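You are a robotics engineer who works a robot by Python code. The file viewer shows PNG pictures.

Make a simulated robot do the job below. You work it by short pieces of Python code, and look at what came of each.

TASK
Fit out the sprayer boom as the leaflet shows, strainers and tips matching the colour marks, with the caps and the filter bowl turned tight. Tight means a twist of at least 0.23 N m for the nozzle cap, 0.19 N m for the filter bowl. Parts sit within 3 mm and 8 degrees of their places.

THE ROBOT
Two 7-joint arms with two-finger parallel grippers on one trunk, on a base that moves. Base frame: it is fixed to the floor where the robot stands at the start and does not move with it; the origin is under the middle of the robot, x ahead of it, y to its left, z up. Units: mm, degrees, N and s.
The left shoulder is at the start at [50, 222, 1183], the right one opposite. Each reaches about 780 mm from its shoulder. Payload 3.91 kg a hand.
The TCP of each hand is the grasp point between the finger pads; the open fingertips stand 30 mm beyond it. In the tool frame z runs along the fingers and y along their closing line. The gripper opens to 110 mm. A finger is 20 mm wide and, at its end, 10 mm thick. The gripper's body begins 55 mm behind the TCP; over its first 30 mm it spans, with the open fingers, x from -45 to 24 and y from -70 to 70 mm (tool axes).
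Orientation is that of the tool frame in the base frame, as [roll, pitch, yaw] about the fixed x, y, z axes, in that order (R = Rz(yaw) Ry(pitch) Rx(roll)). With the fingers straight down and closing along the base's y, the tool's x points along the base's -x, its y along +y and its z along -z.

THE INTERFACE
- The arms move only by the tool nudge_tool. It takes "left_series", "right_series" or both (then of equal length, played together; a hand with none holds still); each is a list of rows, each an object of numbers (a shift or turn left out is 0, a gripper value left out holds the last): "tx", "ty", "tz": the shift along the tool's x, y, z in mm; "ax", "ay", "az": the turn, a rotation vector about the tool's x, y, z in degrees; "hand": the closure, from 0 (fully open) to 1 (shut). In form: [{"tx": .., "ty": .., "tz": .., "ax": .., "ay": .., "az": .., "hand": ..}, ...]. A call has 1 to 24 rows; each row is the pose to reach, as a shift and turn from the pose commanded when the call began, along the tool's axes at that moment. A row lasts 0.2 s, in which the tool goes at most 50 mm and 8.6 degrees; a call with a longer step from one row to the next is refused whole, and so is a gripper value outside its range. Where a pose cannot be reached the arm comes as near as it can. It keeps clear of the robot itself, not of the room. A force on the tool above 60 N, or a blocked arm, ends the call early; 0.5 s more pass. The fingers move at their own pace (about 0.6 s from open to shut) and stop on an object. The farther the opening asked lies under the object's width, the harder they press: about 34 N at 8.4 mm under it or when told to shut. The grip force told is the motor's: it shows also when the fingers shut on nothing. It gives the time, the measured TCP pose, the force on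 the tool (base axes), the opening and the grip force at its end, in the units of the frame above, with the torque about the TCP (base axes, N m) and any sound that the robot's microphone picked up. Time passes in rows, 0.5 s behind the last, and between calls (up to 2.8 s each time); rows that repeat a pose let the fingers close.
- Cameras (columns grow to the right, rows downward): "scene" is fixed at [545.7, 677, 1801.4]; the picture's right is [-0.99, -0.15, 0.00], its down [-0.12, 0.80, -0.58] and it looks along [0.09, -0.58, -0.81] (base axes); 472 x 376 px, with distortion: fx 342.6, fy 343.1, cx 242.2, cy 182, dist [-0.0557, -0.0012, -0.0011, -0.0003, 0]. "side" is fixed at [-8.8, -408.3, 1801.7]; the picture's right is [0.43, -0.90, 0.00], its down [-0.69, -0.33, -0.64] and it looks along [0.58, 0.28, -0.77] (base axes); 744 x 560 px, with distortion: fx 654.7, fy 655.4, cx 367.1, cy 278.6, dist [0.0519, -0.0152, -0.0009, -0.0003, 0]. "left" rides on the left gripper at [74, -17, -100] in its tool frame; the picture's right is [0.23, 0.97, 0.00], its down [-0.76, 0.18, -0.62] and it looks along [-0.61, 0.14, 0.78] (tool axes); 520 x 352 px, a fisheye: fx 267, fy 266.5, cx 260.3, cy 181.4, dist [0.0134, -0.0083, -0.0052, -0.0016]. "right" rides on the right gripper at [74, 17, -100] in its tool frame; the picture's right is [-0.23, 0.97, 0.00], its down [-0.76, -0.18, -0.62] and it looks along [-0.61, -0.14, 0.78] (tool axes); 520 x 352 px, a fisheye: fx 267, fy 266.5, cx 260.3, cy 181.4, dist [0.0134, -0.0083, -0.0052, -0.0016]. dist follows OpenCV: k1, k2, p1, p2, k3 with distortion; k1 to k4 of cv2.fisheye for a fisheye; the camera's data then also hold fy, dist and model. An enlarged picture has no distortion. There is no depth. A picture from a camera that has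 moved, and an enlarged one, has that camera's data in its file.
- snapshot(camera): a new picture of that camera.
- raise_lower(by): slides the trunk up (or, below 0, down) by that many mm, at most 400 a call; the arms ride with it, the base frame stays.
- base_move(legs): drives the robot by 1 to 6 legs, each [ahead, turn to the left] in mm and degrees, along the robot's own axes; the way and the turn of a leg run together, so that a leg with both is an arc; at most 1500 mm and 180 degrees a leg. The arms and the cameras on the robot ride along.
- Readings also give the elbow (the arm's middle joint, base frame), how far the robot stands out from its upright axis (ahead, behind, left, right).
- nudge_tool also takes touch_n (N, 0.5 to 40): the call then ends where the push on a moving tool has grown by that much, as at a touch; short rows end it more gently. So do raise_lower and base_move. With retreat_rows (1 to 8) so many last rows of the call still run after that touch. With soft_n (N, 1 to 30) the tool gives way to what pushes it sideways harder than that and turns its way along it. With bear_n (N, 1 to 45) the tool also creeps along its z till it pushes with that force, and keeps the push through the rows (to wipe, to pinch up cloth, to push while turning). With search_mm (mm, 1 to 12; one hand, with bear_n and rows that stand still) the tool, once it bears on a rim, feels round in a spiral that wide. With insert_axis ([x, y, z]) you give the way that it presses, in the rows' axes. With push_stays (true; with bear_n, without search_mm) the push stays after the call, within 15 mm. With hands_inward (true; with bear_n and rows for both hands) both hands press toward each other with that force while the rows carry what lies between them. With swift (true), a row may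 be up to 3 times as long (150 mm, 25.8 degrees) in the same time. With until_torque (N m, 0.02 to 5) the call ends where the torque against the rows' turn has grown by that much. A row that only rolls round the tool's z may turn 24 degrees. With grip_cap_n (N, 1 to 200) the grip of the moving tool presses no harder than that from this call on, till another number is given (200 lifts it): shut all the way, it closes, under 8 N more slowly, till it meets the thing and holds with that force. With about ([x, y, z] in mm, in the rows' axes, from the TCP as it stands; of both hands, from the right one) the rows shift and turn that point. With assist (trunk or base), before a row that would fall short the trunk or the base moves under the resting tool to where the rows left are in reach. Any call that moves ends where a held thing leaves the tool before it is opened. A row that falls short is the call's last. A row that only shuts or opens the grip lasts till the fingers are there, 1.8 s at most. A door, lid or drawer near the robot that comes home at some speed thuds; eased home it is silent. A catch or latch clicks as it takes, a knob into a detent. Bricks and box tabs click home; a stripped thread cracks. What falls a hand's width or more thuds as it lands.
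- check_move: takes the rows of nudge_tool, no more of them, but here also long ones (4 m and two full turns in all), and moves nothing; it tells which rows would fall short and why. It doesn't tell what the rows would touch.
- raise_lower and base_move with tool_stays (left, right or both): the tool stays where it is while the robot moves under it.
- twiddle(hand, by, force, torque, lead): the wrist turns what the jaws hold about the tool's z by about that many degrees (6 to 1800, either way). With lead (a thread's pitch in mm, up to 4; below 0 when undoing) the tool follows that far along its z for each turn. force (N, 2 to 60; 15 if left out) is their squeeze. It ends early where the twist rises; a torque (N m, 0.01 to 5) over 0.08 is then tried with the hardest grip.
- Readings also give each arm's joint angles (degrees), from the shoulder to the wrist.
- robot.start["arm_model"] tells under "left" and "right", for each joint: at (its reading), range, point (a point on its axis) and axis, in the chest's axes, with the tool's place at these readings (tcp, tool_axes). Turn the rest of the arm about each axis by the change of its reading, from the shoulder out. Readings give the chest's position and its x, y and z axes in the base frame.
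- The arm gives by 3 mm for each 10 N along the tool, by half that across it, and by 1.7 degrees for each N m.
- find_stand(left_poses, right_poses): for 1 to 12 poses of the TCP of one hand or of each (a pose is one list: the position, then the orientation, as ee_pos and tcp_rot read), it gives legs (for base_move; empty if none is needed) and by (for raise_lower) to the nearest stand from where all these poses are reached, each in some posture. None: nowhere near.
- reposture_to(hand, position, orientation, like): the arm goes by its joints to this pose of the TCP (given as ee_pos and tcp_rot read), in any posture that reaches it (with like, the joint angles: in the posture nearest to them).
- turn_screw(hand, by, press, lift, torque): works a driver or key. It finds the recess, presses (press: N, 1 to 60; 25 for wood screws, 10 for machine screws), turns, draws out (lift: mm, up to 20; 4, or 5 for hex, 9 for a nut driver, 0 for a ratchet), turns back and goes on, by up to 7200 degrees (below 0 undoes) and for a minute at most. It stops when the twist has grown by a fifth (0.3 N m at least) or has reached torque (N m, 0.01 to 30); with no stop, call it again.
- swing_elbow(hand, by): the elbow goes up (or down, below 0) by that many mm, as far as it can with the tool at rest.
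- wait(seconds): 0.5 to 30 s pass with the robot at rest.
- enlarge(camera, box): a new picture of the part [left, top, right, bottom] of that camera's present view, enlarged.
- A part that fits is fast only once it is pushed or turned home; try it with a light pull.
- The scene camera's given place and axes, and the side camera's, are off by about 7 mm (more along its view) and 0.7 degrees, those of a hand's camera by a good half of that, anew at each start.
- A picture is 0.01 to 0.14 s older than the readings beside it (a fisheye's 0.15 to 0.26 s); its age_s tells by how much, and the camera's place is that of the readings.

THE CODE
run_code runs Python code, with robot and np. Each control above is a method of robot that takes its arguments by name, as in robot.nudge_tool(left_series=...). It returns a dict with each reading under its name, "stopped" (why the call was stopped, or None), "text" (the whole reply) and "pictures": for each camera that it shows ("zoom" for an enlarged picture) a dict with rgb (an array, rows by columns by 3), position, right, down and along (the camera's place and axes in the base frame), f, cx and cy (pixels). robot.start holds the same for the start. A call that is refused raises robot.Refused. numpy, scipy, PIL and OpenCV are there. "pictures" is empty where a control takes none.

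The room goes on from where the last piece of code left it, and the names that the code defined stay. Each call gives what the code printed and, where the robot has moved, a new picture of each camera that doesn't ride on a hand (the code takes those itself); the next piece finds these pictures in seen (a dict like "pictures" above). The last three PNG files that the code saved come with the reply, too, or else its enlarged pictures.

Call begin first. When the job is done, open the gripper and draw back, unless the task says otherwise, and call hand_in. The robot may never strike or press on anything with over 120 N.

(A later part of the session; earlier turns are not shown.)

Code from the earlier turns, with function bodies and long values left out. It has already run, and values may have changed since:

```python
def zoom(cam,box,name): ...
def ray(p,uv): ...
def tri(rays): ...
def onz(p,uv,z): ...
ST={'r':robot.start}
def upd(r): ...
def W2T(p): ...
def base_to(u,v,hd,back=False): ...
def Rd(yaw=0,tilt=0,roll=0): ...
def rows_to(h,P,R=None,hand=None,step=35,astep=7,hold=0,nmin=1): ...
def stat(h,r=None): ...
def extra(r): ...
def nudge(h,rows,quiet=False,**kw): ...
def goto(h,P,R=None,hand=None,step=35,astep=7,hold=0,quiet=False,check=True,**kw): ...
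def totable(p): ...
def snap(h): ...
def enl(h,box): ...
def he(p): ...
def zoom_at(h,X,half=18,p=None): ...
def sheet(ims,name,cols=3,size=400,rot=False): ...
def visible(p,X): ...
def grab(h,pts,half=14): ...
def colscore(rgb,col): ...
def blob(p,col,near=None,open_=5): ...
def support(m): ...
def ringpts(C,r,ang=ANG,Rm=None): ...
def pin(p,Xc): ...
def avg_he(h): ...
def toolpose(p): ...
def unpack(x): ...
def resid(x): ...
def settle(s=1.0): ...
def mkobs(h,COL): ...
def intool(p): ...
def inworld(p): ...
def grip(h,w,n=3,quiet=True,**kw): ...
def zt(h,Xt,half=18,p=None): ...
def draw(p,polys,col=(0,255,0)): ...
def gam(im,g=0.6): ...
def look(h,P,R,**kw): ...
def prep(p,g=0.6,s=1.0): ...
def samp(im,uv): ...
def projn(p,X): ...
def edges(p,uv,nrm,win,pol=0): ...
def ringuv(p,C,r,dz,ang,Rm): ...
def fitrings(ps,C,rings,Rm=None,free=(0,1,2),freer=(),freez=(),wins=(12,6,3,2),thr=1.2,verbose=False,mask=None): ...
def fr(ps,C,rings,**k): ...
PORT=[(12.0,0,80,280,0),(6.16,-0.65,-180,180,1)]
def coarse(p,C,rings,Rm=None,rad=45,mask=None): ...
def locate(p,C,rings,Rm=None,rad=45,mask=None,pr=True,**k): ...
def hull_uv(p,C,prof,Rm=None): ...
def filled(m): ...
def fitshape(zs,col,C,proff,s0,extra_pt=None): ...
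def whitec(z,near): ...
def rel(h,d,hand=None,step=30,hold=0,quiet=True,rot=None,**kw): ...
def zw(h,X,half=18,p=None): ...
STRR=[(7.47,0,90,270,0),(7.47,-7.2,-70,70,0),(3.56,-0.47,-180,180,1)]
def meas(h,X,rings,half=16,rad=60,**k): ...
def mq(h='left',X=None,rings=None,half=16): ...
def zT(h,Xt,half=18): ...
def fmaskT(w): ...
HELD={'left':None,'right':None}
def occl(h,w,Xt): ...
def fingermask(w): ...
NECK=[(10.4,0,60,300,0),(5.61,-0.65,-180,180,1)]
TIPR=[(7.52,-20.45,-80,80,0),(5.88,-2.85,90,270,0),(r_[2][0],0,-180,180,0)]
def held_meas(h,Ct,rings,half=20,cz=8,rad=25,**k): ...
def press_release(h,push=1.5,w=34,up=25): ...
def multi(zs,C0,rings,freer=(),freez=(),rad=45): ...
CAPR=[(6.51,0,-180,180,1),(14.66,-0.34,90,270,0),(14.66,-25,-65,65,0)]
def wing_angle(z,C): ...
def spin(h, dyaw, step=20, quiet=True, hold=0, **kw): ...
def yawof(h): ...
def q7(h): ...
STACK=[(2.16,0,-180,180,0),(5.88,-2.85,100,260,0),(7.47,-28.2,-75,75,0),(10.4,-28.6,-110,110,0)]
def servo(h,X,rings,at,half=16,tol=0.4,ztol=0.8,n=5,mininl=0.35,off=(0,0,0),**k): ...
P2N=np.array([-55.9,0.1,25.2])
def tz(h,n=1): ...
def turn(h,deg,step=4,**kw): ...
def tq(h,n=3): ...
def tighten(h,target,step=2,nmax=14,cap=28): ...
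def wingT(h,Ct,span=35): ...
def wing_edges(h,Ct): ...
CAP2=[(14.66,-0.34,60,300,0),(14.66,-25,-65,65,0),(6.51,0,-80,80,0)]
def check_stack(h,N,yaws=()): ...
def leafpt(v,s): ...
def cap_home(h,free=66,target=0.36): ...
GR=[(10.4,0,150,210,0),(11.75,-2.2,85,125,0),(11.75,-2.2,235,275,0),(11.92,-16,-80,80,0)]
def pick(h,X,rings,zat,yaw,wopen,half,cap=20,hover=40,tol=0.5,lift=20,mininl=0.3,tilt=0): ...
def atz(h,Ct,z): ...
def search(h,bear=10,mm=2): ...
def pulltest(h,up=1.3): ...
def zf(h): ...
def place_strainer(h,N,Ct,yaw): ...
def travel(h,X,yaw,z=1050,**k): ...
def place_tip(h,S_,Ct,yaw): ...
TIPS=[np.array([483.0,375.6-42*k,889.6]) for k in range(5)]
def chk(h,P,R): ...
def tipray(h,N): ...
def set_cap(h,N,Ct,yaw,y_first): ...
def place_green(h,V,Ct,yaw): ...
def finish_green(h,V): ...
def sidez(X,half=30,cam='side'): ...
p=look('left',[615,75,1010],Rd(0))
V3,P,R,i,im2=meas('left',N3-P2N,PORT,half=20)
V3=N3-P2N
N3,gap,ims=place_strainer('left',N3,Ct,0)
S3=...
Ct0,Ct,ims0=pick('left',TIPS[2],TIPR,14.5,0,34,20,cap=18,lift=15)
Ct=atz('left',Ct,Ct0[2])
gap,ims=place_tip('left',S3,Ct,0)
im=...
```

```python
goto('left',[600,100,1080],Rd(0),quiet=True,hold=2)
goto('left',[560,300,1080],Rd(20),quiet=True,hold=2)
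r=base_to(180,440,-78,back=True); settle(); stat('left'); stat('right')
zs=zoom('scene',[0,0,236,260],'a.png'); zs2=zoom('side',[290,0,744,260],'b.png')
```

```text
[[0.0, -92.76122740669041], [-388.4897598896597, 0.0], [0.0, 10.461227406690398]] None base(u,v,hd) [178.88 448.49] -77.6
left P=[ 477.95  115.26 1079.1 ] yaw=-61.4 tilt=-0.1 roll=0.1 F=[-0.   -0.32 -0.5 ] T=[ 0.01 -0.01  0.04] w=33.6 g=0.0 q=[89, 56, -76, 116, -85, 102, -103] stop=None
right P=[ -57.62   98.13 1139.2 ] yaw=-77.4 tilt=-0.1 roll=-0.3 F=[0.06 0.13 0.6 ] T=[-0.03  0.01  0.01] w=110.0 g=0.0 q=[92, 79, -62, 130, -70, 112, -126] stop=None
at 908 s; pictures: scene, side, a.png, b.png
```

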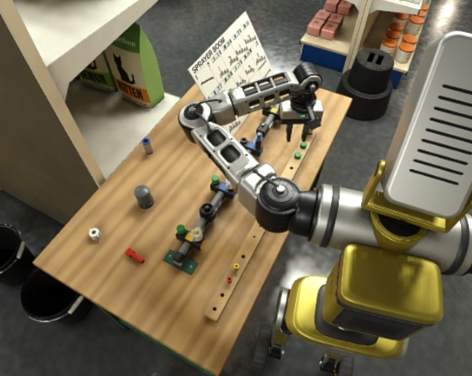

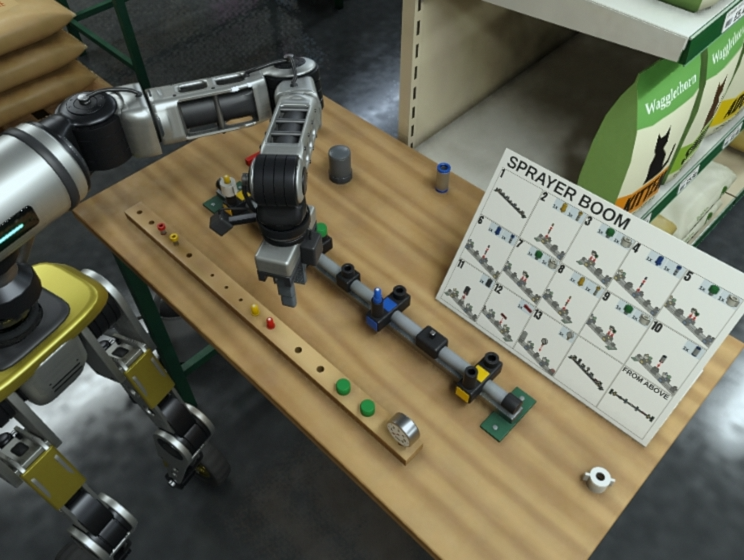

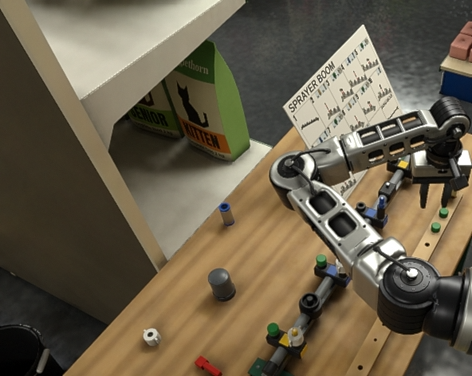

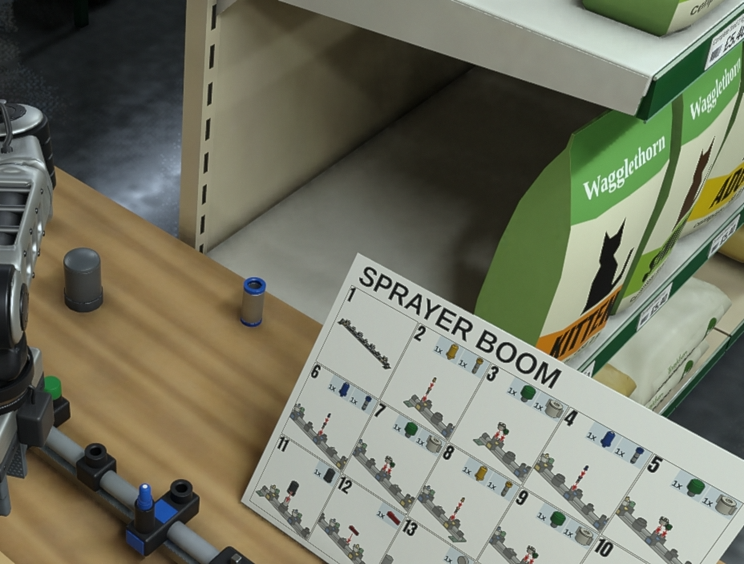

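```python
zs=totable(zs); zs2=totable(zs2)
print('board corner',tri([ray(zs,(243,4)),ray(zs2,(640,112))]),tri([ray(zs,(82,97)),ray(zs2,(220,-10))]))
print('upright',tri([ray(zs,(160,262)),ray(zs2,(190,240))]))
CB=np.array([921,592,876.])
goto('left',[700,250,1060],Rd(-30),quiet=False,hold=2)
goto('left',[800,480,1040],Rd(20),quiet=False,hold=2)
p=look('left',[880,575,980],Rd(35),hand=1-60/110)
z=zw('left',CB,40,p); sheet([p,z],'a.png',size=450)
```

```text
board corner (array([1088.33, -105.68, 1243.09]), array([4.97, 4.97])) (array([1078.07,  371.99, 1241.73]), array([38.17, 38.17]))
upright (array([1075.6 ,  412.64,  825.9 ]), array([0.59, 0.59]))
left P=[ 697.37  245.47 1062.6 ] yaw=-30.3 tilt=0.1 roll=0.1 F=[0.89 0.51 0.5 ] T=[0. 0. 0.] w=33.6 g=0.0 q=[81, 99, -72, 113, -86, 97, -117] stop=None
left P=[ 802.03  482.11 1036.5 ] yaw=20.3 tilt=0.1 roll=0.1 F=[0.35 0.22 0.3 ] T=[-0.02 -0.01  0.01] w=33.6 g=0.0 q=[83, 134, -85, 103, -86, 90, -113] stop=None
left P=[876.15 577.69 978.4 ] yaw=35.0 tilt=-0.5 roll=0.1 F=[-0.25  0.13 -0.5 ] T=[0.   0.   0.03] w=59.9 g=0.0 q=[87, 130, -97, 74, -86, 82, -123] stop=None
at 915 s; pictures: scene, side, a.png
```

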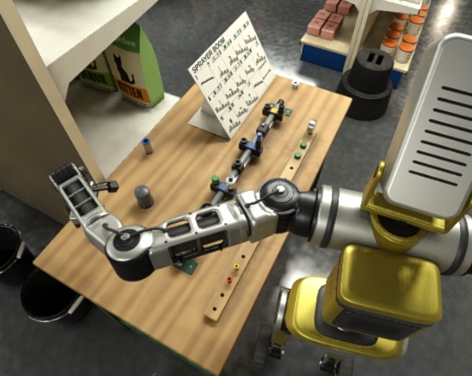

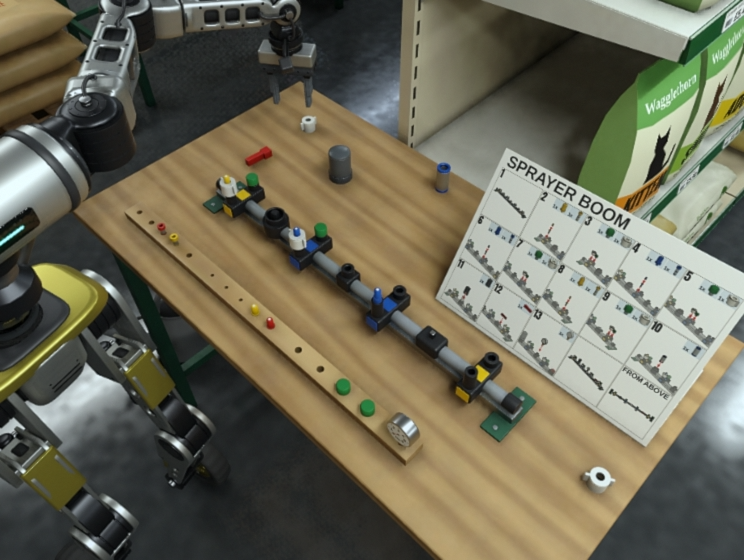

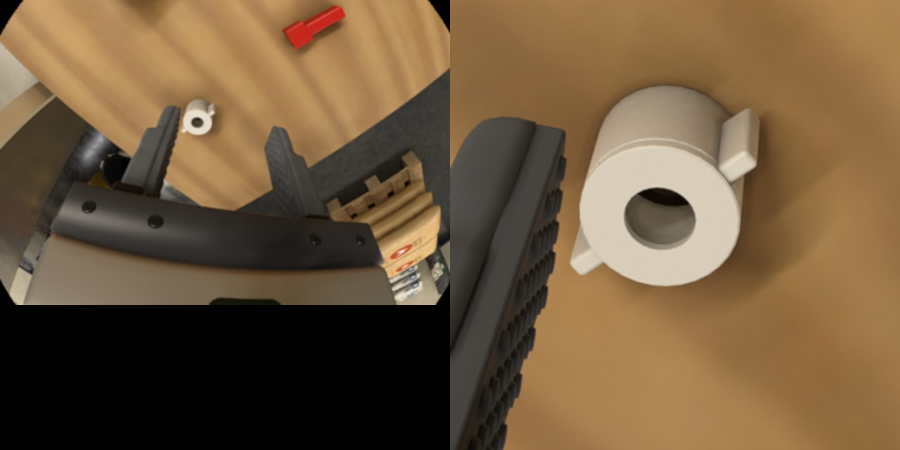

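```python
CB=onz(z,np.array([659-450,218])*520/450,876); z=zw('left',CB,34); CB,r_,i,im=locate(z,CB,CAPR,rad=40); wa=wing_angle(z,CB); print(wa)
print(chk('left',CB+[0,0,11],Rd(wa-180 if wa>90 else wa)))
sheet(im,'a.png',size=300)
```

```text
[921.52 586.85 876.56] [(6.51, 0.0), (14.66, -0.34), (14.66, -25.0)] {'inl': 0.81, 'med': 0.1}
172
left hand would fall short: row 3 (row 3: joint 7 at its end (1 is at the shoulder); short by 8.0 mm and 4.0 degrees; another posture of the arm reaches the last pose; with assist the robot looks for a place from which the rows are in reach)
at 915 s; pictures: scene, side, a.png
```

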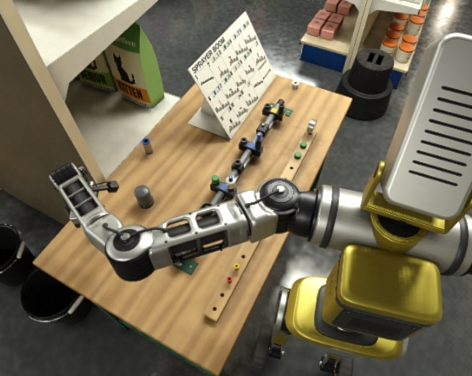

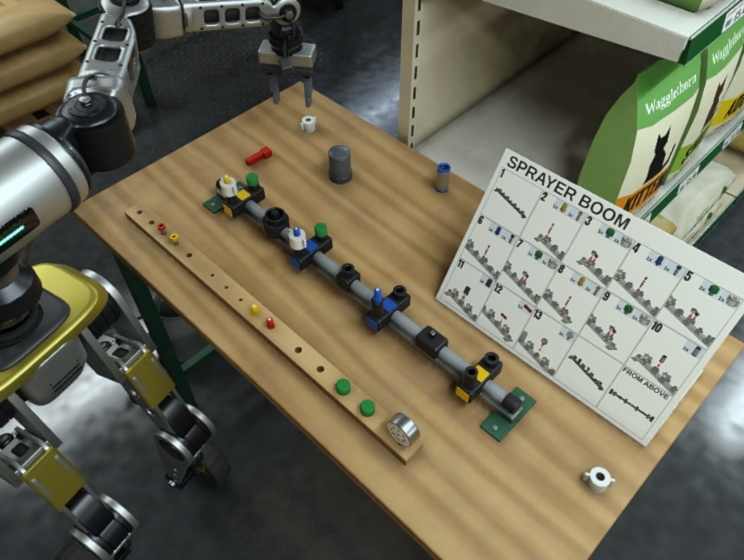

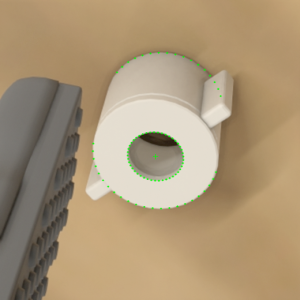

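```python
goto('left',[900,587,980],Rd(172),quiet=False,hold=2)
Ct0,Ct,ims=pick('left',CB,CAPR,11,172,50,30,cap=200,tol=0.4,lift=15)
sheet(ims,'a.png',size=400)
```

```text
left P=[902.33 586.4  980.7 ] yaw=172.2 tilt=-0.1 roll=0.1 F=[ 0.06  0.13 -0.1 ] T=[ 0.02 -0.03  0.  ] w=59.9 g=0.0 q=[88, 125, -97, 65, -85, 83, 9] stop=None
  meas [922.22 587.12 875.66] tool [ 1.8  -1.39 44.47] {'inl': 0.66, 'med': 0.15}
  meas [921.66 587.55 876.33] tool [-0.82  0.4  40.37] {'inl': 0.71, 'med': 0.17}
  meas [921.76 587.48 876.34] tool [-0.79  0.42 40.37] {'inl': 0.7, 'med': 0.14}
  left over [-0.83 -0.32 -0.37]
  meas [922.37 587.24 875.42] tool [ 0.35 -0.32 10.32] {'inl': 0.7, 'med': 0.13}
  meas [922.43 587.13 875.47] tool [ 0.42 -0.23 10.27] {'inl': 0.74, 'med': 0.16}
  meas [922.8  587.13 875.56] tool [ 0.08 -0.49 12.14] {'inl': 0.76, 'med': 0.16}
  meas [922.22 587.75 875.09] tool [ 0.24 -0.42 10.46] {'inl': 0.71, 'med': 0.15}
  meas [921.97 587.4  876.05] tool [-0.01  0.94 10.43] {'inl': 0.7, 'med': 0.14}
  meas [923.79 587.53 875.79] tool [ 0.26  0.3  11.2 ] {'inl': 0.7, 'med': 0.17}
  left over [ 0.18 -0.3  -0.2 ]
left P=[923.65 587.9  886.8 ] yaw=171.7 tilt=-0.1 roll=0.0 F=[ 0.09  0.03 -0.1 ] T=[-0.01  0.01  0.02] w=28.8 g=33.8 q=[101, 117, -121, 49, -80, 71, 1] stop=None
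left P=[922.23 588.7  903.7 ] yaw=171.7 tilt=-0.1 roll=0.0 F=[-0.54 -0.6   0.2 ] T=[ 0.02  0.02 -0.01] w=28.8 g=34.3 q=[98, 118, -116, 51, -80, 72, 2] stop=None
  held [ 0.2  -0.09 10.98] {'inl': 0.55, 'med': 0.2}
  before grip [ 0.26  0.3  11.2 ]
at 940 s; pictures: scene, side, a.png
```

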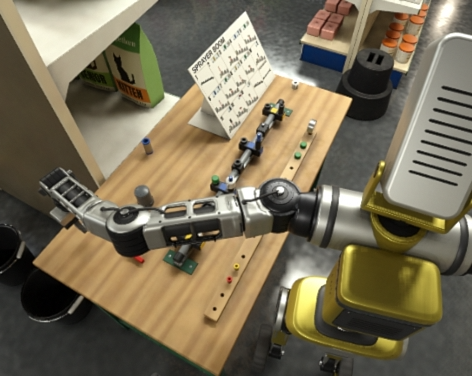

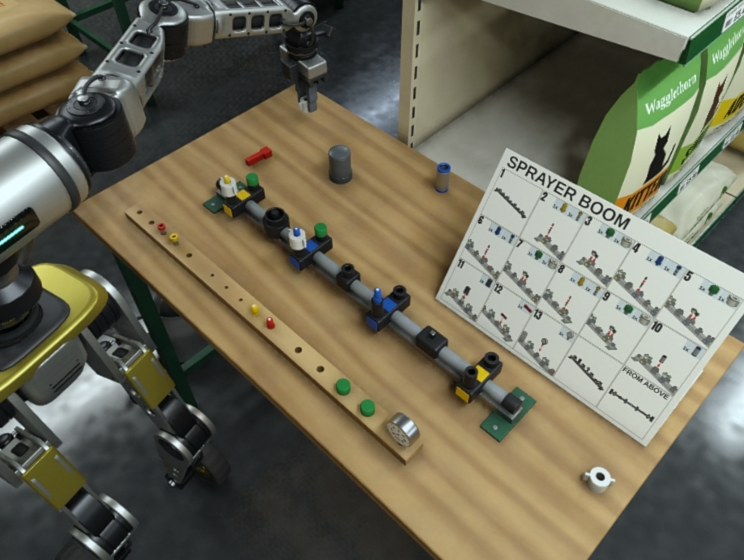

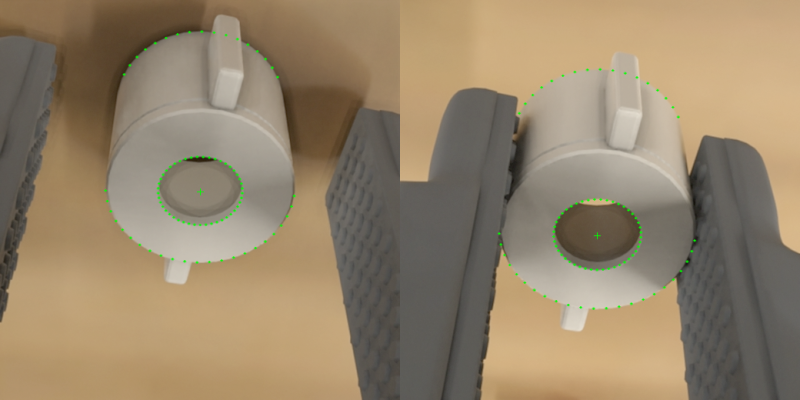

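```python
_coarse=coarse
def locate(p,C,rings,Rm=None,rad=45,mask=None,pr=True,**k):
    C0=np.array(C,float); C=_coarse(p,C,rings,Rm,rad,mask)
    if 'free' in k and 2 not in k['free']:
        o=p['position']; C=o+(C-o)*(C0[2]-o[2])/(C[2]-o[2])
    return (fr if pr else fitrings)(p,C,rings,Rm=Rm,wins=(7,4,2.5,2),mask=mask,**k)
BORE=[PORT[1]]
def set_cap(h,N,Ct,yaw,y_first):
    HELD[h]=(Ct[0],Ct[1],[(14.7,Ct[2],Ct[2]+25.3)])
    travel(h,N,y_first,1062); settle()
    r1,ia=tipray(h,N)
    goto(h,N+[0,0,122],Rd(yaw),quiet=True,hold=2); settle()
    r2,ib=tipray(h,N); X,e=tri([r1,r2]); print('tip top',X,e,'rel. neck',X-N)
    assert abs(X[2]-N[2]-29)<3 and np.linalg.norm(X[:2]-N[:2])<3
    kw=dict(half=20,off=P2N,ztol=1.5,free=(0,1))
    C,im,d=servo(h,N-P2N,BORE,[Ct[0],Ct[1],70],tol=0.6,n=4,**kw)
    r=rel(h,d*[0.5,0.5,1]+[0,0,-22],step=2,touch_n=3,quiet=False); settle()
    assert not r['stopped']
    C,im2,d=servo(h,C,BORE,[Ct[0],Ct[1],48],tol=0.5,n=4,**kw)
    r=rel(h,d*[0.5,0.5,1]+[0,0,-23],step=1,touch_n=4,quiet=False); settle()
    hg=zf(h)-Ct[2]-N[2]; print('cap top over neck',hg)
    if hg>19.5:
        search(h,8); settle(); hg=zf(h)-Ct[2]-N[2]; print('cap top over neck',hg)
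    return hg,[ia,ib,im2,zT(h,[0,0,15],32)]
goto('left',[850,540,1060],Rd(150),quiet=True,hold=2)
goto('left',[720,300,1062],Rd(100),quiet=False,hold=2)
hgt,ims=set_cap('left',N3,Ct,180,60)
sheet(ims,'a.png',size=330,cols=4)
```

```text
left P=[ 722.45  303.14 1063.6 ] yaw=100.1 tilt=-0.4 roll=0.1 F=[-0.13  0.7   0.1 ] T=[-0.01 -0.   -0.01] w=28.8 g=34.1 q=[79, 110, -73, 115, -84, 94, 3] stop=None
tip top [613.26  74.04 969.02] [0.14 0.14] rel. neck [-0.62 -0.69 29.43]
  meas [668.83  74.3  914.38] tool [ 55.72  -0.33 146.26] {'inl': 0.68, 'med': 0.09}
  meas [669.18  74.87 914.38] tool [56.68 -0.13 94.83] {'inl': 0.84, 'med': 0.09}
  left over [ 0.15  0.23 -0.  ]
left P=[613.75  75.49 987.4 ] yaw=179.9 tilt=0.3 roll=-0.3 F=[0.16 0.16 0.2 ] T=[0.   0.   0.02] w=28.8 g=33.9 q=[74, 63, -74, 95, -96, 93, 108] stop=None
  meas [667.8   74.39 914.38] tool [55.06  1.5  72.97] {'inl': 0.8, 'med': 0.06}
  meas [668.6   74.35 914.38] tool [57.96 -0.03 72.09] {'inl': 0.61, 'med': 0.09}
  meas [669.33  74.24 914.38] tool [55.53  0.13 73.29] {'inl': 0.7, 'med': 0.15}
  meas [668.14  74.59 914.38] tool [56.18 -0.87 70.91] {'inl': 0.49, 'med': 0.13}
  left over [-0.2   0.94  1.91]
left P=[613.65  75.77 968.7 ] yaw=-179.8 tilt=-0.0 roll=0.0 F=[ 3.29 -1.96 -1.1 ] T=[-0.03 -0.07  0.02] w=28.8 g=33.8 q=[72, 62, -75, 95, -98, 90, 109] stop=stopped in row 22 (left hand): the force on the tool changed by as much as was asked; the commanded pose now lies on the row's line, as far along as the tool got
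  extra: {'stopped in row 22 (left hand)': "the force on the tool changed by as much as was asked; the commanded pose now lies on the row's line, as far along as the tool got"}
cap top over neck 16.915356276768307
at 969 s; pictures: scene, side, a.png
```

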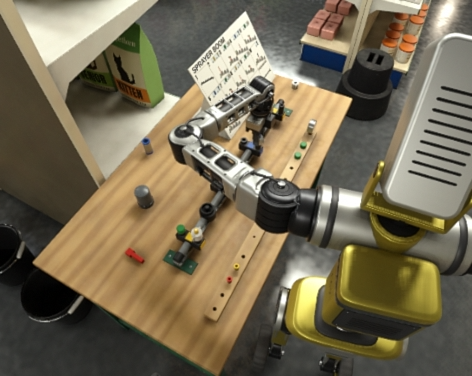

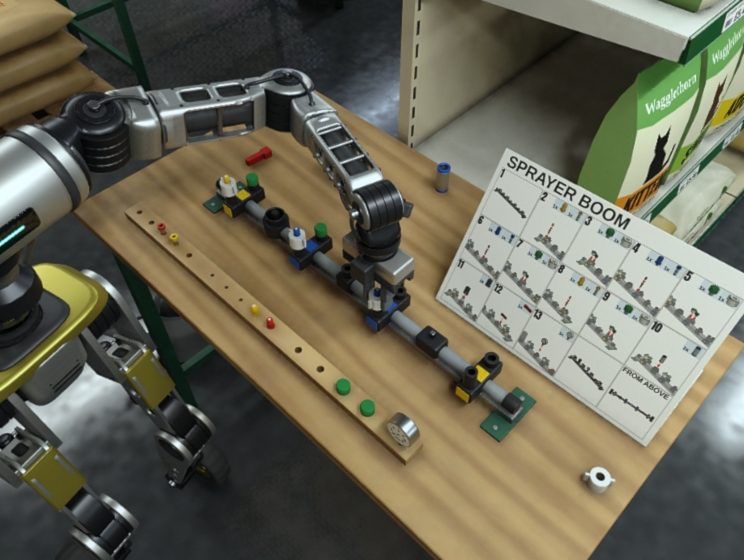

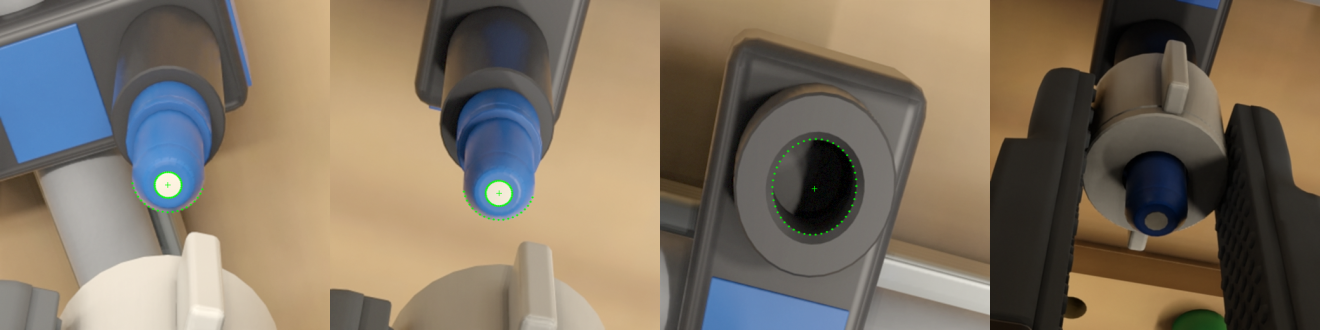

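```python
def ease(h,lim=2.0,n=3):
    for k in range(n):
        F=tq(h,1)[1]
        if np.linalg.norm(F[:2])<lim: break
        rel(h,np.r_[np.clip(F[:2]*0.15,-1,1),0],hold=1)
    print('  side force',F)
def finish_cap(h,N):
    zA=zT(h,[0,0,15],32)
    grip(h,50,n=3); HELD[h]=None
    rel(h,[0,0,50],step=10,hold=1); settle()
    z=zw(h,N+[0,0,12],32); Cc,r_,i,im=locate(z,N+[0,0,15],CAP2); print('wing',wing_angle(z,Cc))
    return [zA]+check_stack(h,N,(-80,))
ease('left')
r=nudge('left',[dict(tz=0)]*5,bear_n=6)
cap_home('left')
ims=finish_cap('left',N3); stat('left')
sheet(ims,'a.png',size=360)
```

```text
side force [ 0.58 -0.05 -2.09]
left P=[613.78  75.71 968.7 ] yaw=-179.8 tilt=0.0 roll=0.1 F=[-0.25  2.02  4.7 ] T=[ 0.03 -0.08 -0.02] w=28.8 g=33.7 q=[72, 62, -74, 94, -98, 90, 109] stop=None
  turned 65.9 q7=42.9 P=[613.81  73.72 965.5 ] F=[ 1.55 -0.85  5.7 ] Tz=0.07 g=34.0 w=28.8 stop=
  turned 23.8 q7=19.1 P=[613.78  74.45 965.5 ] F=[ 0.06 -1.45  3.4 ] Tz=0.24 g=34.3 w=28.8 stop=
  turned 11.7 q7=7.4 P=[613.59  74.38 965.2 ] F=[-0.03 -0.22  0.3 ] Tz=0.03 g=34.5 w=28.3 stop=stopped in row 11 (left hand): the torque grew by the amount asked; the commanded pose is now the measured one
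  total turn 101.60000000000002 yaw 78.6 (0.02, array([-0.19, -0.13, -0.15]))
[613.46  74.74 953.86] [(14.66, -0.34), (14.66, -25.0), (6.51, 0.0)] {'inl': 0.74, 'med': 0.15}
wing 90
  cap [613.47  74.74 953.87] {'inl': 0.75, 'med': 0.14}
  cap [612.76  74.62 953.25] {'inl': 0.77, 'med': 0.11}
tip top [612.79  74.7  967.57] [0.35 0.35] rel. to cap [-0.32  0.02 14.01]
left P=[ 614.6    73.24 1013.8 ] yaw=-1.2 tilt=-0.5 roll=-0.3 F=[-0.19 -0.06 -0.2 ] T=[-0.01 -0.03  0.01] w=50.1 g=0.1 q=[77, 63, -72, 95, -95, 96, -72] stop=None
at 993 s; pictures: scene, side, a.png
```

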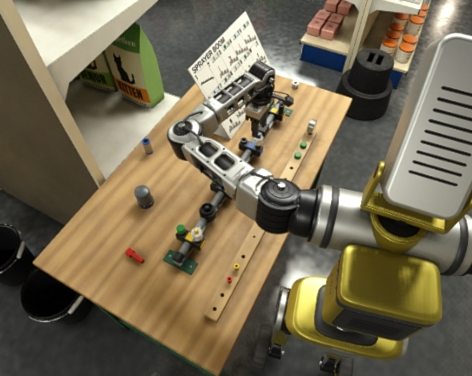

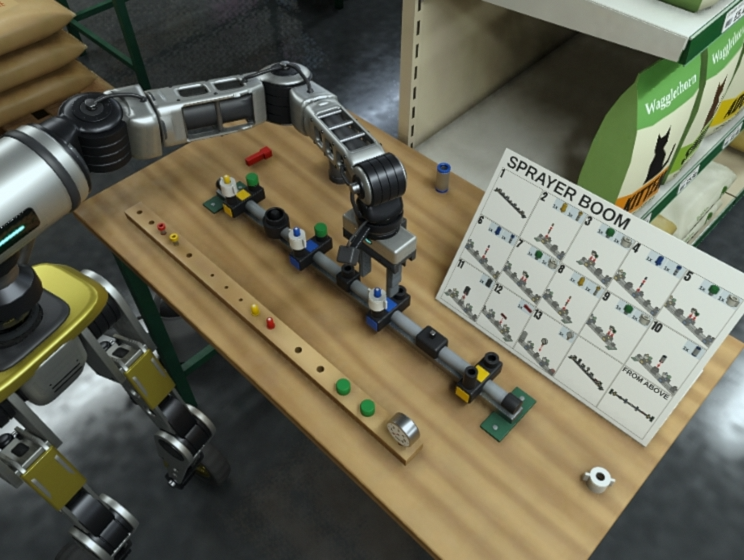

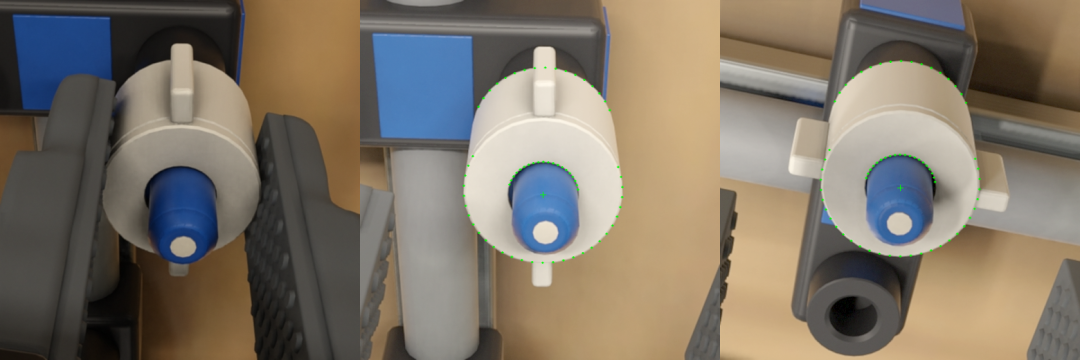

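```python
GS=[np.array([481.0,135.4-55*k,885.0]) for k in range(4)]
travel('left',GS[2],-10,1030)
Ct0,Ct,ims0=pick('left',GS[2],GR,17,-10,38,24,cap=200)
Ct=atz('left',Ct,Ct0[2]); print(Ct)
sheet(ims0,'a.png',size=330)
gap,heard,ims=place_green('left',np.array([669.6,74.7,914.0]),Ct,0)
if gap<2.5 and heard: ims.append(finish_green('left',V3))
sheet(ims0[1:]+ims,'a.png',size=330,cols=4)
```

```text
meas [480.67  25.81 884.84] tool [-2.78 -2.38 44.46] {'inl': 0.55, 'med': 0.18}
  meas [480.53  24.61 885.31] tool [ 0.6   0.41 40.33] {'inl': 0.53, 'med': 0.15}
  left over [-0.48  0.53 -0.34]
  meas [480.12  24.96 884.8 ] tool [ 2.46 -1.04 16.61] {'inl': 0.43, 'med': 0.1}
  meas [480.66  25.27 884.91] tool [-0.63 -0.04 16.79] {'inl': 0.51, 'med': 0.13}
  meas [480.81  24.9  884.26] tool [ 0.01  0.76 16.69] {'inl': 0.43, 'med': 0.13}
  meas [480.64  25.72 885.21] tool [ 0.13  0.74 17.53] {'inl': 0.52, 'med': 0.17}
  meas [481.3   26.11 884.76] tool [ 0.9   0.08 17.57] {'inl': 0.41, 'med': 0.15}
  meas [481.38  25.08 885.32] tool [ 0.36 -0.73 16.56] {'inl': 0.59, 'med': 0.15}
  left over [-0.53 -0.68  0.44]
left P=[482.04  25.67 902.2 ] yaw=-10.0 tilt=-0.2 roll=-0.2 F=[-0.47 -0.79  0.  ] T=[-0.05  0.    0.01] w=22.6 g=33.8 q=[68, 42, -80, 91, -106, 85, -64] stop=None
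left P=[480.4   25.54 922.  ] yaw=-10.0 tilt=-0.2 roll=-0.1 F=[-0.03  1.36  0.4 ] T=[-0.   -0.03 -0.02] w=22.6 g=33.4 q=[70, 42, -79, 92, -105, 88, -64] stop=None
  held [ 0.19  0.11 16.62] {'inl': 0.33, 'med': 0.13}
  before grip [ 0.36 -0.73 16.56]
[ 0.24  0.1  16.56]
  meas [669.23  74.42 914.26] tool [-0.21  1.03 78.35] {'inl': 0.76, 'med': 0.1}
  meas [668.93  75.37 914.36] tool [ 0.32  0.19 74.55] {'inl': 0.69, 'med': 0.08}
  left over [-0.08 -0.22  0.45]
  meas [669.73  74.25 914.14] tool [ 0.03  0.31 51.45] {'inl': 0.37, 'med': 0.13}
  left over [0.19 0.05 0.55]
left P=[669.31  75.42 955.5 ] yaw=-0.2 tilt=-0.0 roll=-0.4 F=[ 0.79  0.47 -0.7 ] T=[ 0.03 -0.02 -0.03] w=22.6 g=34.2 q=[69, 64, -72, 86, -99, 88, -82] stop=stopped in row 13 (left hand): the force on the tool changed by as much as was asked; the commanded pose now lies on the row's line, as far along as the tool got
  extra: {'stopped in row 13 (left hand)': "the force on the tool changed by as much as was asked; the commanded pose now lies on the row's line, as far along as the tool got"}
  gap 8.106064738309442
  search: {'the left tool went since the first touch': [0.4, -0.6, -4.7], 'heard': 'snap', 'stopped in row 4 (left hand)': 'it sank and bears again, or is held from two sides; the commanded pose is now the measured one'} P [670.7   75.36 949.2 ] meanF [1.65, -0.7, 7.44]
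  gap 1.3589949216103605
  pull force [-0.59  0.39 -3.21]
  meas [668.98  74.39 932.72] tool [-0.24  0.35 49.19] {'inl': 0.57, 'med': 0.18}
at 1048 s; pictures: scene, side, a.png
```

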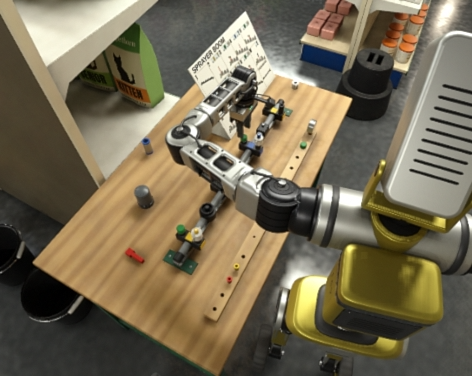

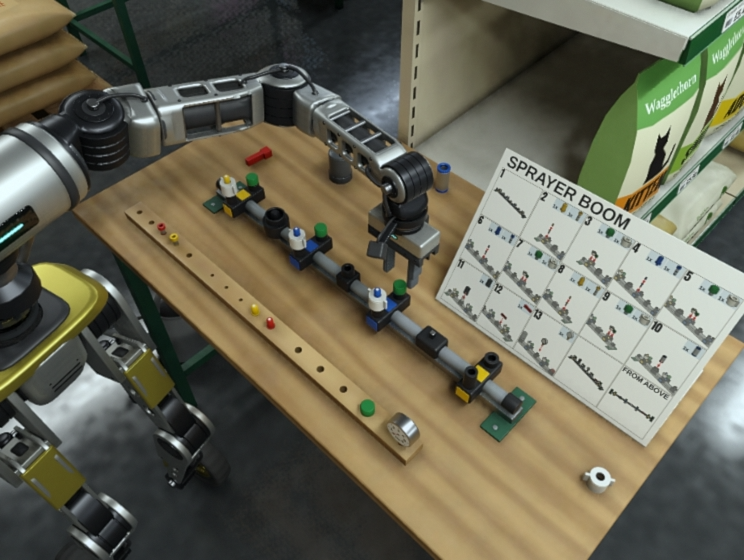

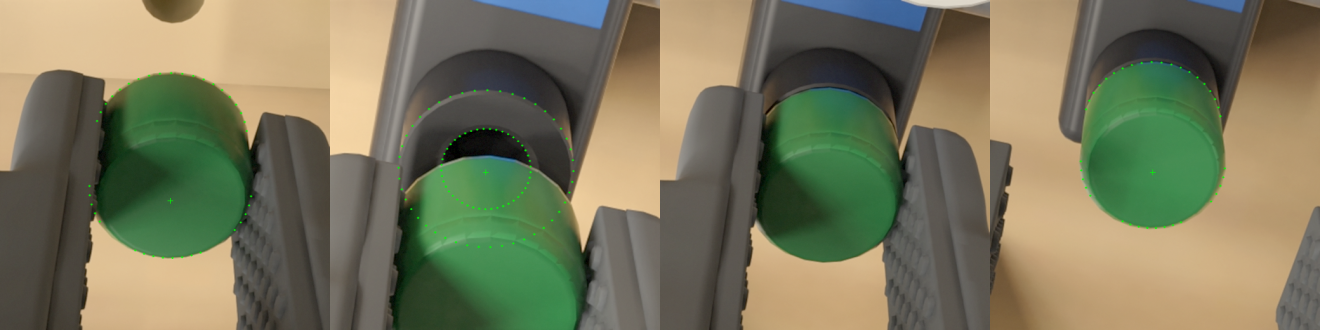

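```python
goto('left',[668,75,1070],Rd(0),quiet=True,hold=1)
goto('left',[500,110,1080],Rd(-40),quiet=True,hold=2)
r=base_to(178,30,0); settle(); stat('left'); stat('right')
travel('left',[483,489.7],25,1040)
Ct0,Ct,ims0=pick('left',[482.8,489.7,890.5],STRR,23.6,25,34,16,cap=18,lift=25)
Ct=atz('left',Ct,Ct0[2]); print(Ct)
sheet(ims0,'a.png',size=330)
```

```text
[[0.0, -12.52034976005885], [418.4926043145587, 0.0], [0.0, 90.12034976005884]] None base(u,v,hd) [175.24  22.88] -0.9999999999999964
left P=[ 578.63  258.04 1081.8 ] yaw=36.4 tilt=-0.1 roll=0.0 F=[-0.63  0.63  0.1 ] T=[0.02 0.03 0.05] w=42.4 g=0.1 q=[80, 56, -65, 114, -88, 108, -86] stop=None
right P=[ 460.82 -289.12 1139.1 ] yaw=-0.8 tilt=-0.0 roll=-0.2 F=[ 0.28  0.09 -0.2 ] T=[-0.    0.01 -0.05] w=110.0 g=0.0 q=[94, 80, -64, 130, -70, 112, -126] stop=None
  meas [483.07 489.99 890.49] tool [ 2.29 -0.49 44.74] {'inl': 0.75, 'med': 0.12}
  meas [482.68 489.73 890.55] tool [-1.07 -1.1  40.1 ] {'inl': 0.69, 'med': 0.12}
  meas [483.07 489.56 891.05] tool [-0.08 -1.11 40.12] {'inl': 0.72, 'med': 0.16}
  left over [ 0.53 -0.98 -0.12]
  meas [482.49 489.51 890.48] tool [-1.45  0.05 24.37] {'inl': 0.74, 'med': 0.12}
  meas [483.28 490.4  890.82] tool [ 0.53 -0.02 23.32] {'inl': 0.7, 'med': 0.11}
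  meas [483.6  489.57 890.51] tool [-0.4  -0.99 24.19] {'inl': 0.68, 'med': 0.11}
  meas [482.96 489.75 891.12] tool [-0.37  0.04 24.17] {'inl': 0.72, 'med': 0.14}
  left over [ 0.32  0.19 -0.57]
left P=[483.24 489.35 915.  ] yaw=25.1 tilt=-0.0 roll=0.0 F=[ 0.03  0.22 -0.7 ] T=[ 0.02 -0.03  0.03] w=13.6 g=15.6 q=[57, 98, -80, 111, -94, 68, -139] stop=None
left P=[482.92 488.09 939.3 ] yaw=25.1 tilt=-0.0 roll=0.0 F=[ 0.19  0.06 -0.3 ] T=[-0.03  0.04  0.01] w=13.6 g=14.9 q=[59, 99, -77, 112, -92, 72, -140] stop=None
  held [-0.66  0.14 24.61] {'inl': 0.59, 'med': 0.14}
  before grip [-0.37  0.04 24.17]
[-0.37  0.08 24.17]
at 1080 s; pictures: scene, side, a.png
```

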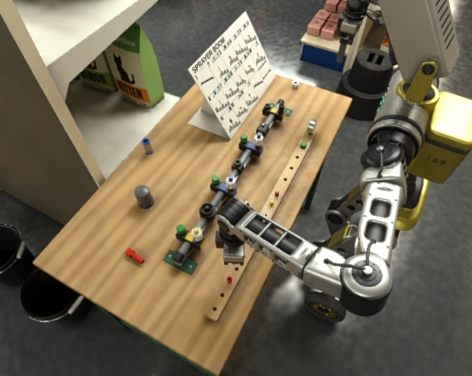

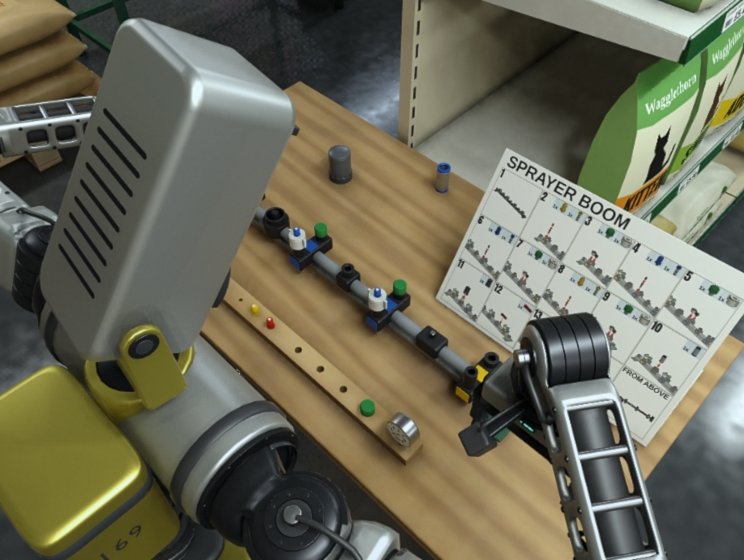

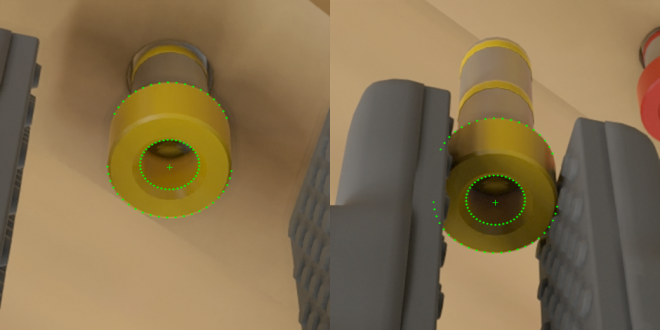

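```python
def base_turn(hd):
    x,y,h=ST['r']['robot x, y, heading']; r=upd(robot.base_move(legs=[[0,float(hd-18.4-h)]])); x,y,h=r['robot x, y, heading']
    print('base',W2T([x,y,0])[:2],h+18.4,r['stopped']); settle()
travel('left',[560,260],15,1070)
base_turn(-20)
N4=np.array([612.7,-125.2,939.5])
N4,gap,ims=place_strainer('left',N4,Ct,0)
if gap<1.5:
    press_release('left'); S4,P,R,i,im=meas('left',N4+[0,0,7.6],STRR); ims.append(im)
    ims.append(zw('left',N4+[25,0,-20],50))
sheet(ims,'a.png',size=330,cols=4)
```

```text
base [175.65  24.18] -19.5 None
  meas [ 612.5  -125.89  939.67] tool [-1.29  0.46 87.4 ] {'inl': 0.81, 'med': 0.08}
  meas [ 611.94 -124.57  938.8 ] tool [-0.   -0.12 84.96] {'inl': 0.82, 'med': 0.09}
  left over [-0.33 -0.29  0.04]
  meas [ 612.76 -124.74  940.2 ] tool [ 0.23 -2.12 63.99] {'inl': 0.37, 'med': 0.11}
  meas [ 612.35 -125.03  939.25] tool [-0.9  -0.95 64.02] {'inl': 0.37, 'med': 0.07}
  meas [ 610.92 -124.94  939.42] tool [-0.26  0.34 65.58] {'inl': 0.45, 'med': 0.08}
  left over [-0.1   0.23 -0.59]
left P=[ 611.07 -125.85  989.8 ] yaw=-0.0 tilt=-0.0 roll=-0.1 F=[0.06 0.76 0.5 ] T=[-0.01  0.03  0.01] w=13.6 g=15.2 q=[83, 13, -85, 84, -97, 93, -90] stop=None
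left P=[ 612.11 -126.45  970.4 ] yaw=-0.1 tilt=-0.1 roll=0.1 F=[ 1.04 -0.29 -0.5 ] T=[ 0.03 -0.01 -0.01] w=13.6 g=15.4 q=[81, 13, -86, 83, -99, 91, -91] stop=stopped in row 16 (left hand): the force on the tool changed by as much as was asked; the commanded pose now lies on the row's line, as far along as the tool got
  extra: {'stopped in row 16 (left hand)': "the force on the tool changed by as much as was asked; the commanded pose now lies on the row's line, as far along as the tool got"}
  gap -1.1173661502846244
left P=[ 612.39 -126.67  970.4 ] yaw=-0.1 tilt=-0.0 roll=0.1 F=[-0.09  1.87  3.9 ] T=[ 0.03  0.02 -0.01] w=13.6 g=15.7 q=[81, 13, -86, 83, -99, 91, -91] stop=None
left P=[ 612.39 -126.67  970.4 ] yaw=-0.1 tilt=-0.0 roll=0.1 F=[ 0.28 -0.54  2.  ] T=[-0.02  0.03 -0.04] w=13.6 g=15.0 q=[81, 13, -86, 83, -99, 91, -91] stop=None
  meas [ 611.34 -125.17  947.4 ] tool [-1.2   0.29 47.56] {'inl': 0.78, 'med': 0.11}
at 1110 s; pictures: scene, side, a.png
```

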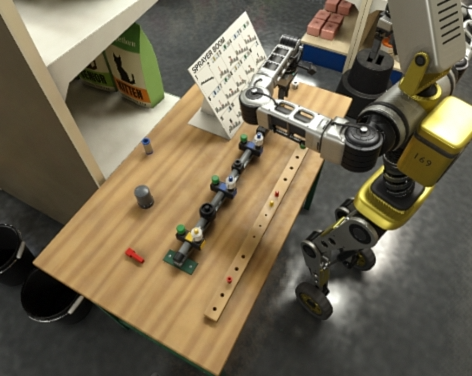

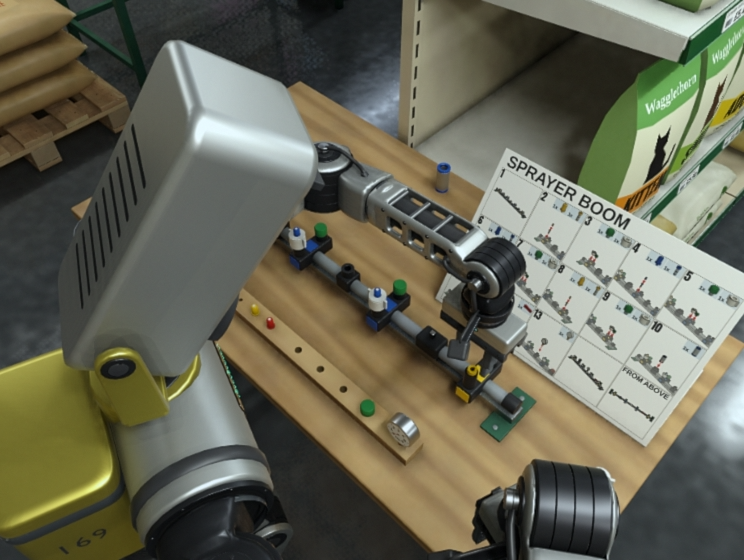

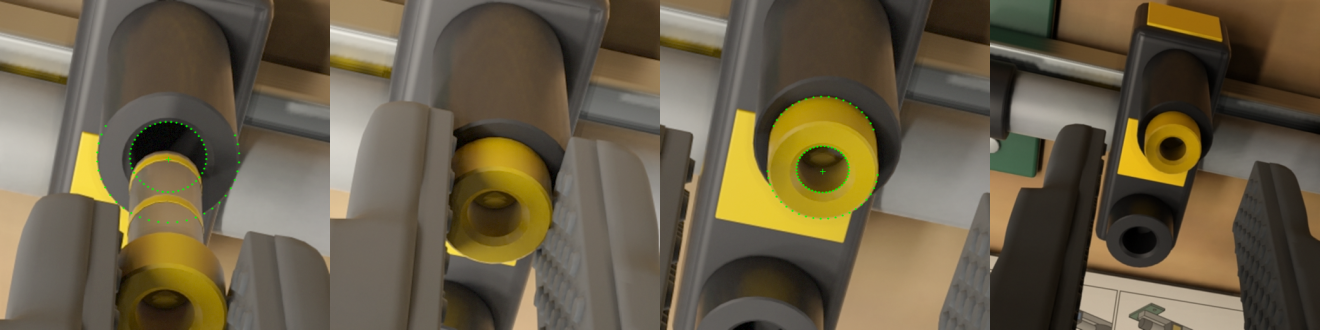

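```python
travel('left',[580,60],-10,1050)
base_turn(0)
travel('left',TIPS[3],0,1020)
Ct0,Ct,ims0=pick('left',TIPS[3],TIPR,14.5,0,34,20,cap=18,lift=15)
Ct=atz('left',Ct,Ct0[2]); print(Ct)
sheet(ims0,'a.png',size=330)
travel('left',[540,220],10,1050)
base_turn(-20)
gap,ims=place_tip('left',S4,Ct,0)
if gap<1.5:
    press_release('left',up=30); T4,P,R,i,im=meas('left',S4+[0,0,21],STACK,half=24); ims.append(im)
sheet(ims0[1:]+ims,'a.png',size=330,cols=4)
```

```text
base [179.51  23.99] 0.09999999999999787 None
  meas [482.77 248.85 889.56] tool [-1.85 -3.11 45.22] {'inl': 0.57, 'med': 0.17}
  meas [482.42 249.64 889.22] tool [-0.06  0.47 40.35] {'inl': 0.48, 'med': 0.18}
  left over [ 0.07  0.45 -0.35]
  meas [481.86 250.68 889.84] tool [-0.6   1.38 14.89] {'inl': 0.53, 'med': 0.15}
  meas [482.27 249.78 888.59] tool [ 0.28  0.93 13.9 ] {'inl': 0.54, 'med': 0.14}
  meas [482.55 249.4  890.06] tool [-0.37 -0.53 14.02] {'inl': 0.54, 'med': 0.15}
  meas [482.27 249.23 889.09] tool [-0.4  -0.58 15.14] {'inl': 0.59, 'med': 0.16}
  meas [481.6  249.38 889.4 ] tool [-0.45 -0.55 14.16] {'inl': 0.59, 'med': 0.17}
  meas [482.43 249.23 889.27] tool [ 0.8 -0.1 14.4] {'inl': 0.54, 'med': 0.17}
  left over [-0.81 -0.06  0.1 ]
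left P=[483.22 249.27 903.4 ] yaw=-0.4 tilt=-0.1 roll=0.2 F=[-0.19  0.57 -0.2 ] T=[ 0.04 -0.01 -0.02] w=10.7 g=16.7 q=[64, 64, -87, 131, -112, 82, -112] stop=None
left P=[482.15 249.02 919.7 ] yaw=-0.4 tilt=-0.1 roll=0.2 F=[ 0.6  -0.85  0.6 ] T=[-0.01 -0.03 -0.01] w=10.7 g=17.0 q=[66, 65, -85, 132, -110, 84, -112] stop=None
  held [ 0.74  0.23 14.43] {'inl': 0.53, 'med': 0.16}
  before grip [ 0.8 -0.1 14.4]
[ 0.76  0.22 14.4 ]
base [176.34  23.67] -19.700000000000003 None
  meas [ 611.99 -126.78  945.39] tool [-1.4  -2.   61.91] {'inl': 0.56, 'med': 0.13}
  meas [ 612.2  -124.47  946.79] tool [ 0.89  0.2  55.89] {'inl': 0.67, 'med': 0.09}
  left over [-0.16 -0.08  1.  ]
  meas [ 611.57 -125.06  947.  ] tool [ 0.91  0.26 47.89] {'inl': 0.42, 'med': 0.07}
  left over [-0.16  0.01 -0.99]
left P=[ 611.48 -126.14  982.7 ] yaw=-0.0 tilt=-0.1 roll=-0.1 F=[0.47 0.47 0.2 ] T=[ 0.02 -0.02  0.01] w=10.7 g=16.5 q=[80, 13, -83, 83, -100, 94, -91] stop=stopped in row 15 (left hand): the force on the tool changed by as much as was asked; the commanded pose now lies on the row's line, as far along as the tool got
  extra: {'stopped in row 15 (left hand)': "the force on the tool changed by as much as was asked; the commanded pose now lies on the row's line, as far along as the tool got"}
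  gap -0.8080411385900561
left P=[ 612.99 -125.32  981.9 ] yaw=0.1 tilt=-0.1 roll=-0.2 F=[0.89 0.19 3.9 ] T=[ 0.02 -0.03  0.01] w=10.7 g=16.6 q=[80, 13, -83, 84, -100, 93, -91] stop=None
left P=[ 612.96 -125.22  982.  ] yaw=0.1 tilt=-0.1 roll=-0.1 F=[0.32 0.95 0.4 ] T=[-0.02  0.    0.02] w=10.7 g=17.2 q=[80, 13, -83, 84, -100, 94, -91] stop=None
  meas [ 612.51 -124.48  965.1 ] tool [-0.46  0.87 45.77] {'inl': 0.33, 'med': 0.18}
at 1158 s; pictures: scene, side, a.png
```

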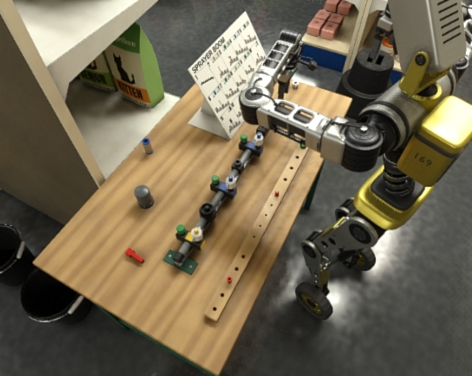

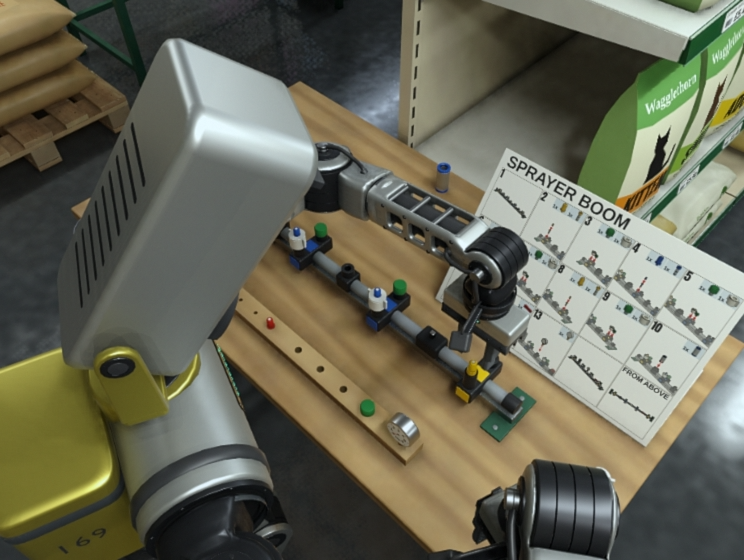

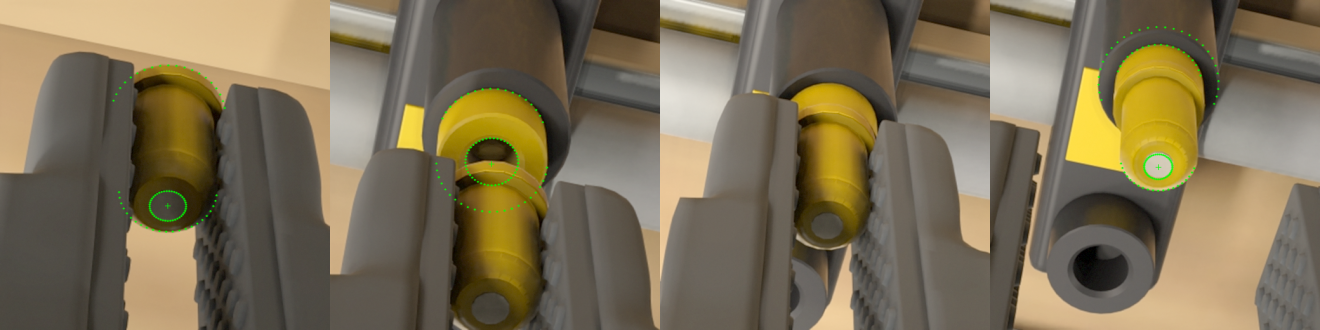

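```python
travel('left',[560,40],-10,1080)
base_turn(-62); stat('left'); stat('right')
CD=np.array([640,-350,876.])
travel('left',[620,-335],-40,1060)
p=look('left',[625,-338,970],Rd(-40),hand=1-60/110)
z=zw('left',CD,45,p); sheet([p,z],'a.png',size=450)
```

```text
base [177.51  26.49] -62.300000000000004 None
left P=[ 472.85 -222.63 1083.7 ] yaw=-52.8 tilt=0.4 roll=0.1 F=[ 0.28 -0.54 -0.1 ] T=[-0.02  0.02  0.01] w=33.6 g=0.1 q=[86, 44, -71, 122, -84, 106, -92] stop=None
right P=[  41.1  -376.37 1139.8 ] yaw=-61.7 tilt=-0.0 roll=-0.1 F=[-0.25 -0.19 -0.9 ] T=[ 0.03 -0.01 -0.03] w=110.0 g=0.0 q=[92, 79, -62, 130, -70, 112, -126] stop=None
left P=[ 622.04 -335.61  969.5 ] yaw=-40.0 tilt=-0.0 roll=0.3 F=[ 0.22  0.28 -0.3 ] T=[ 0.    0.   -0.02] w=59.8 g=0.2 q=[80, 39, -83, 79, -98, 90, -118] stop=None
at 1168 s; pictures: scene, side, a.png
```

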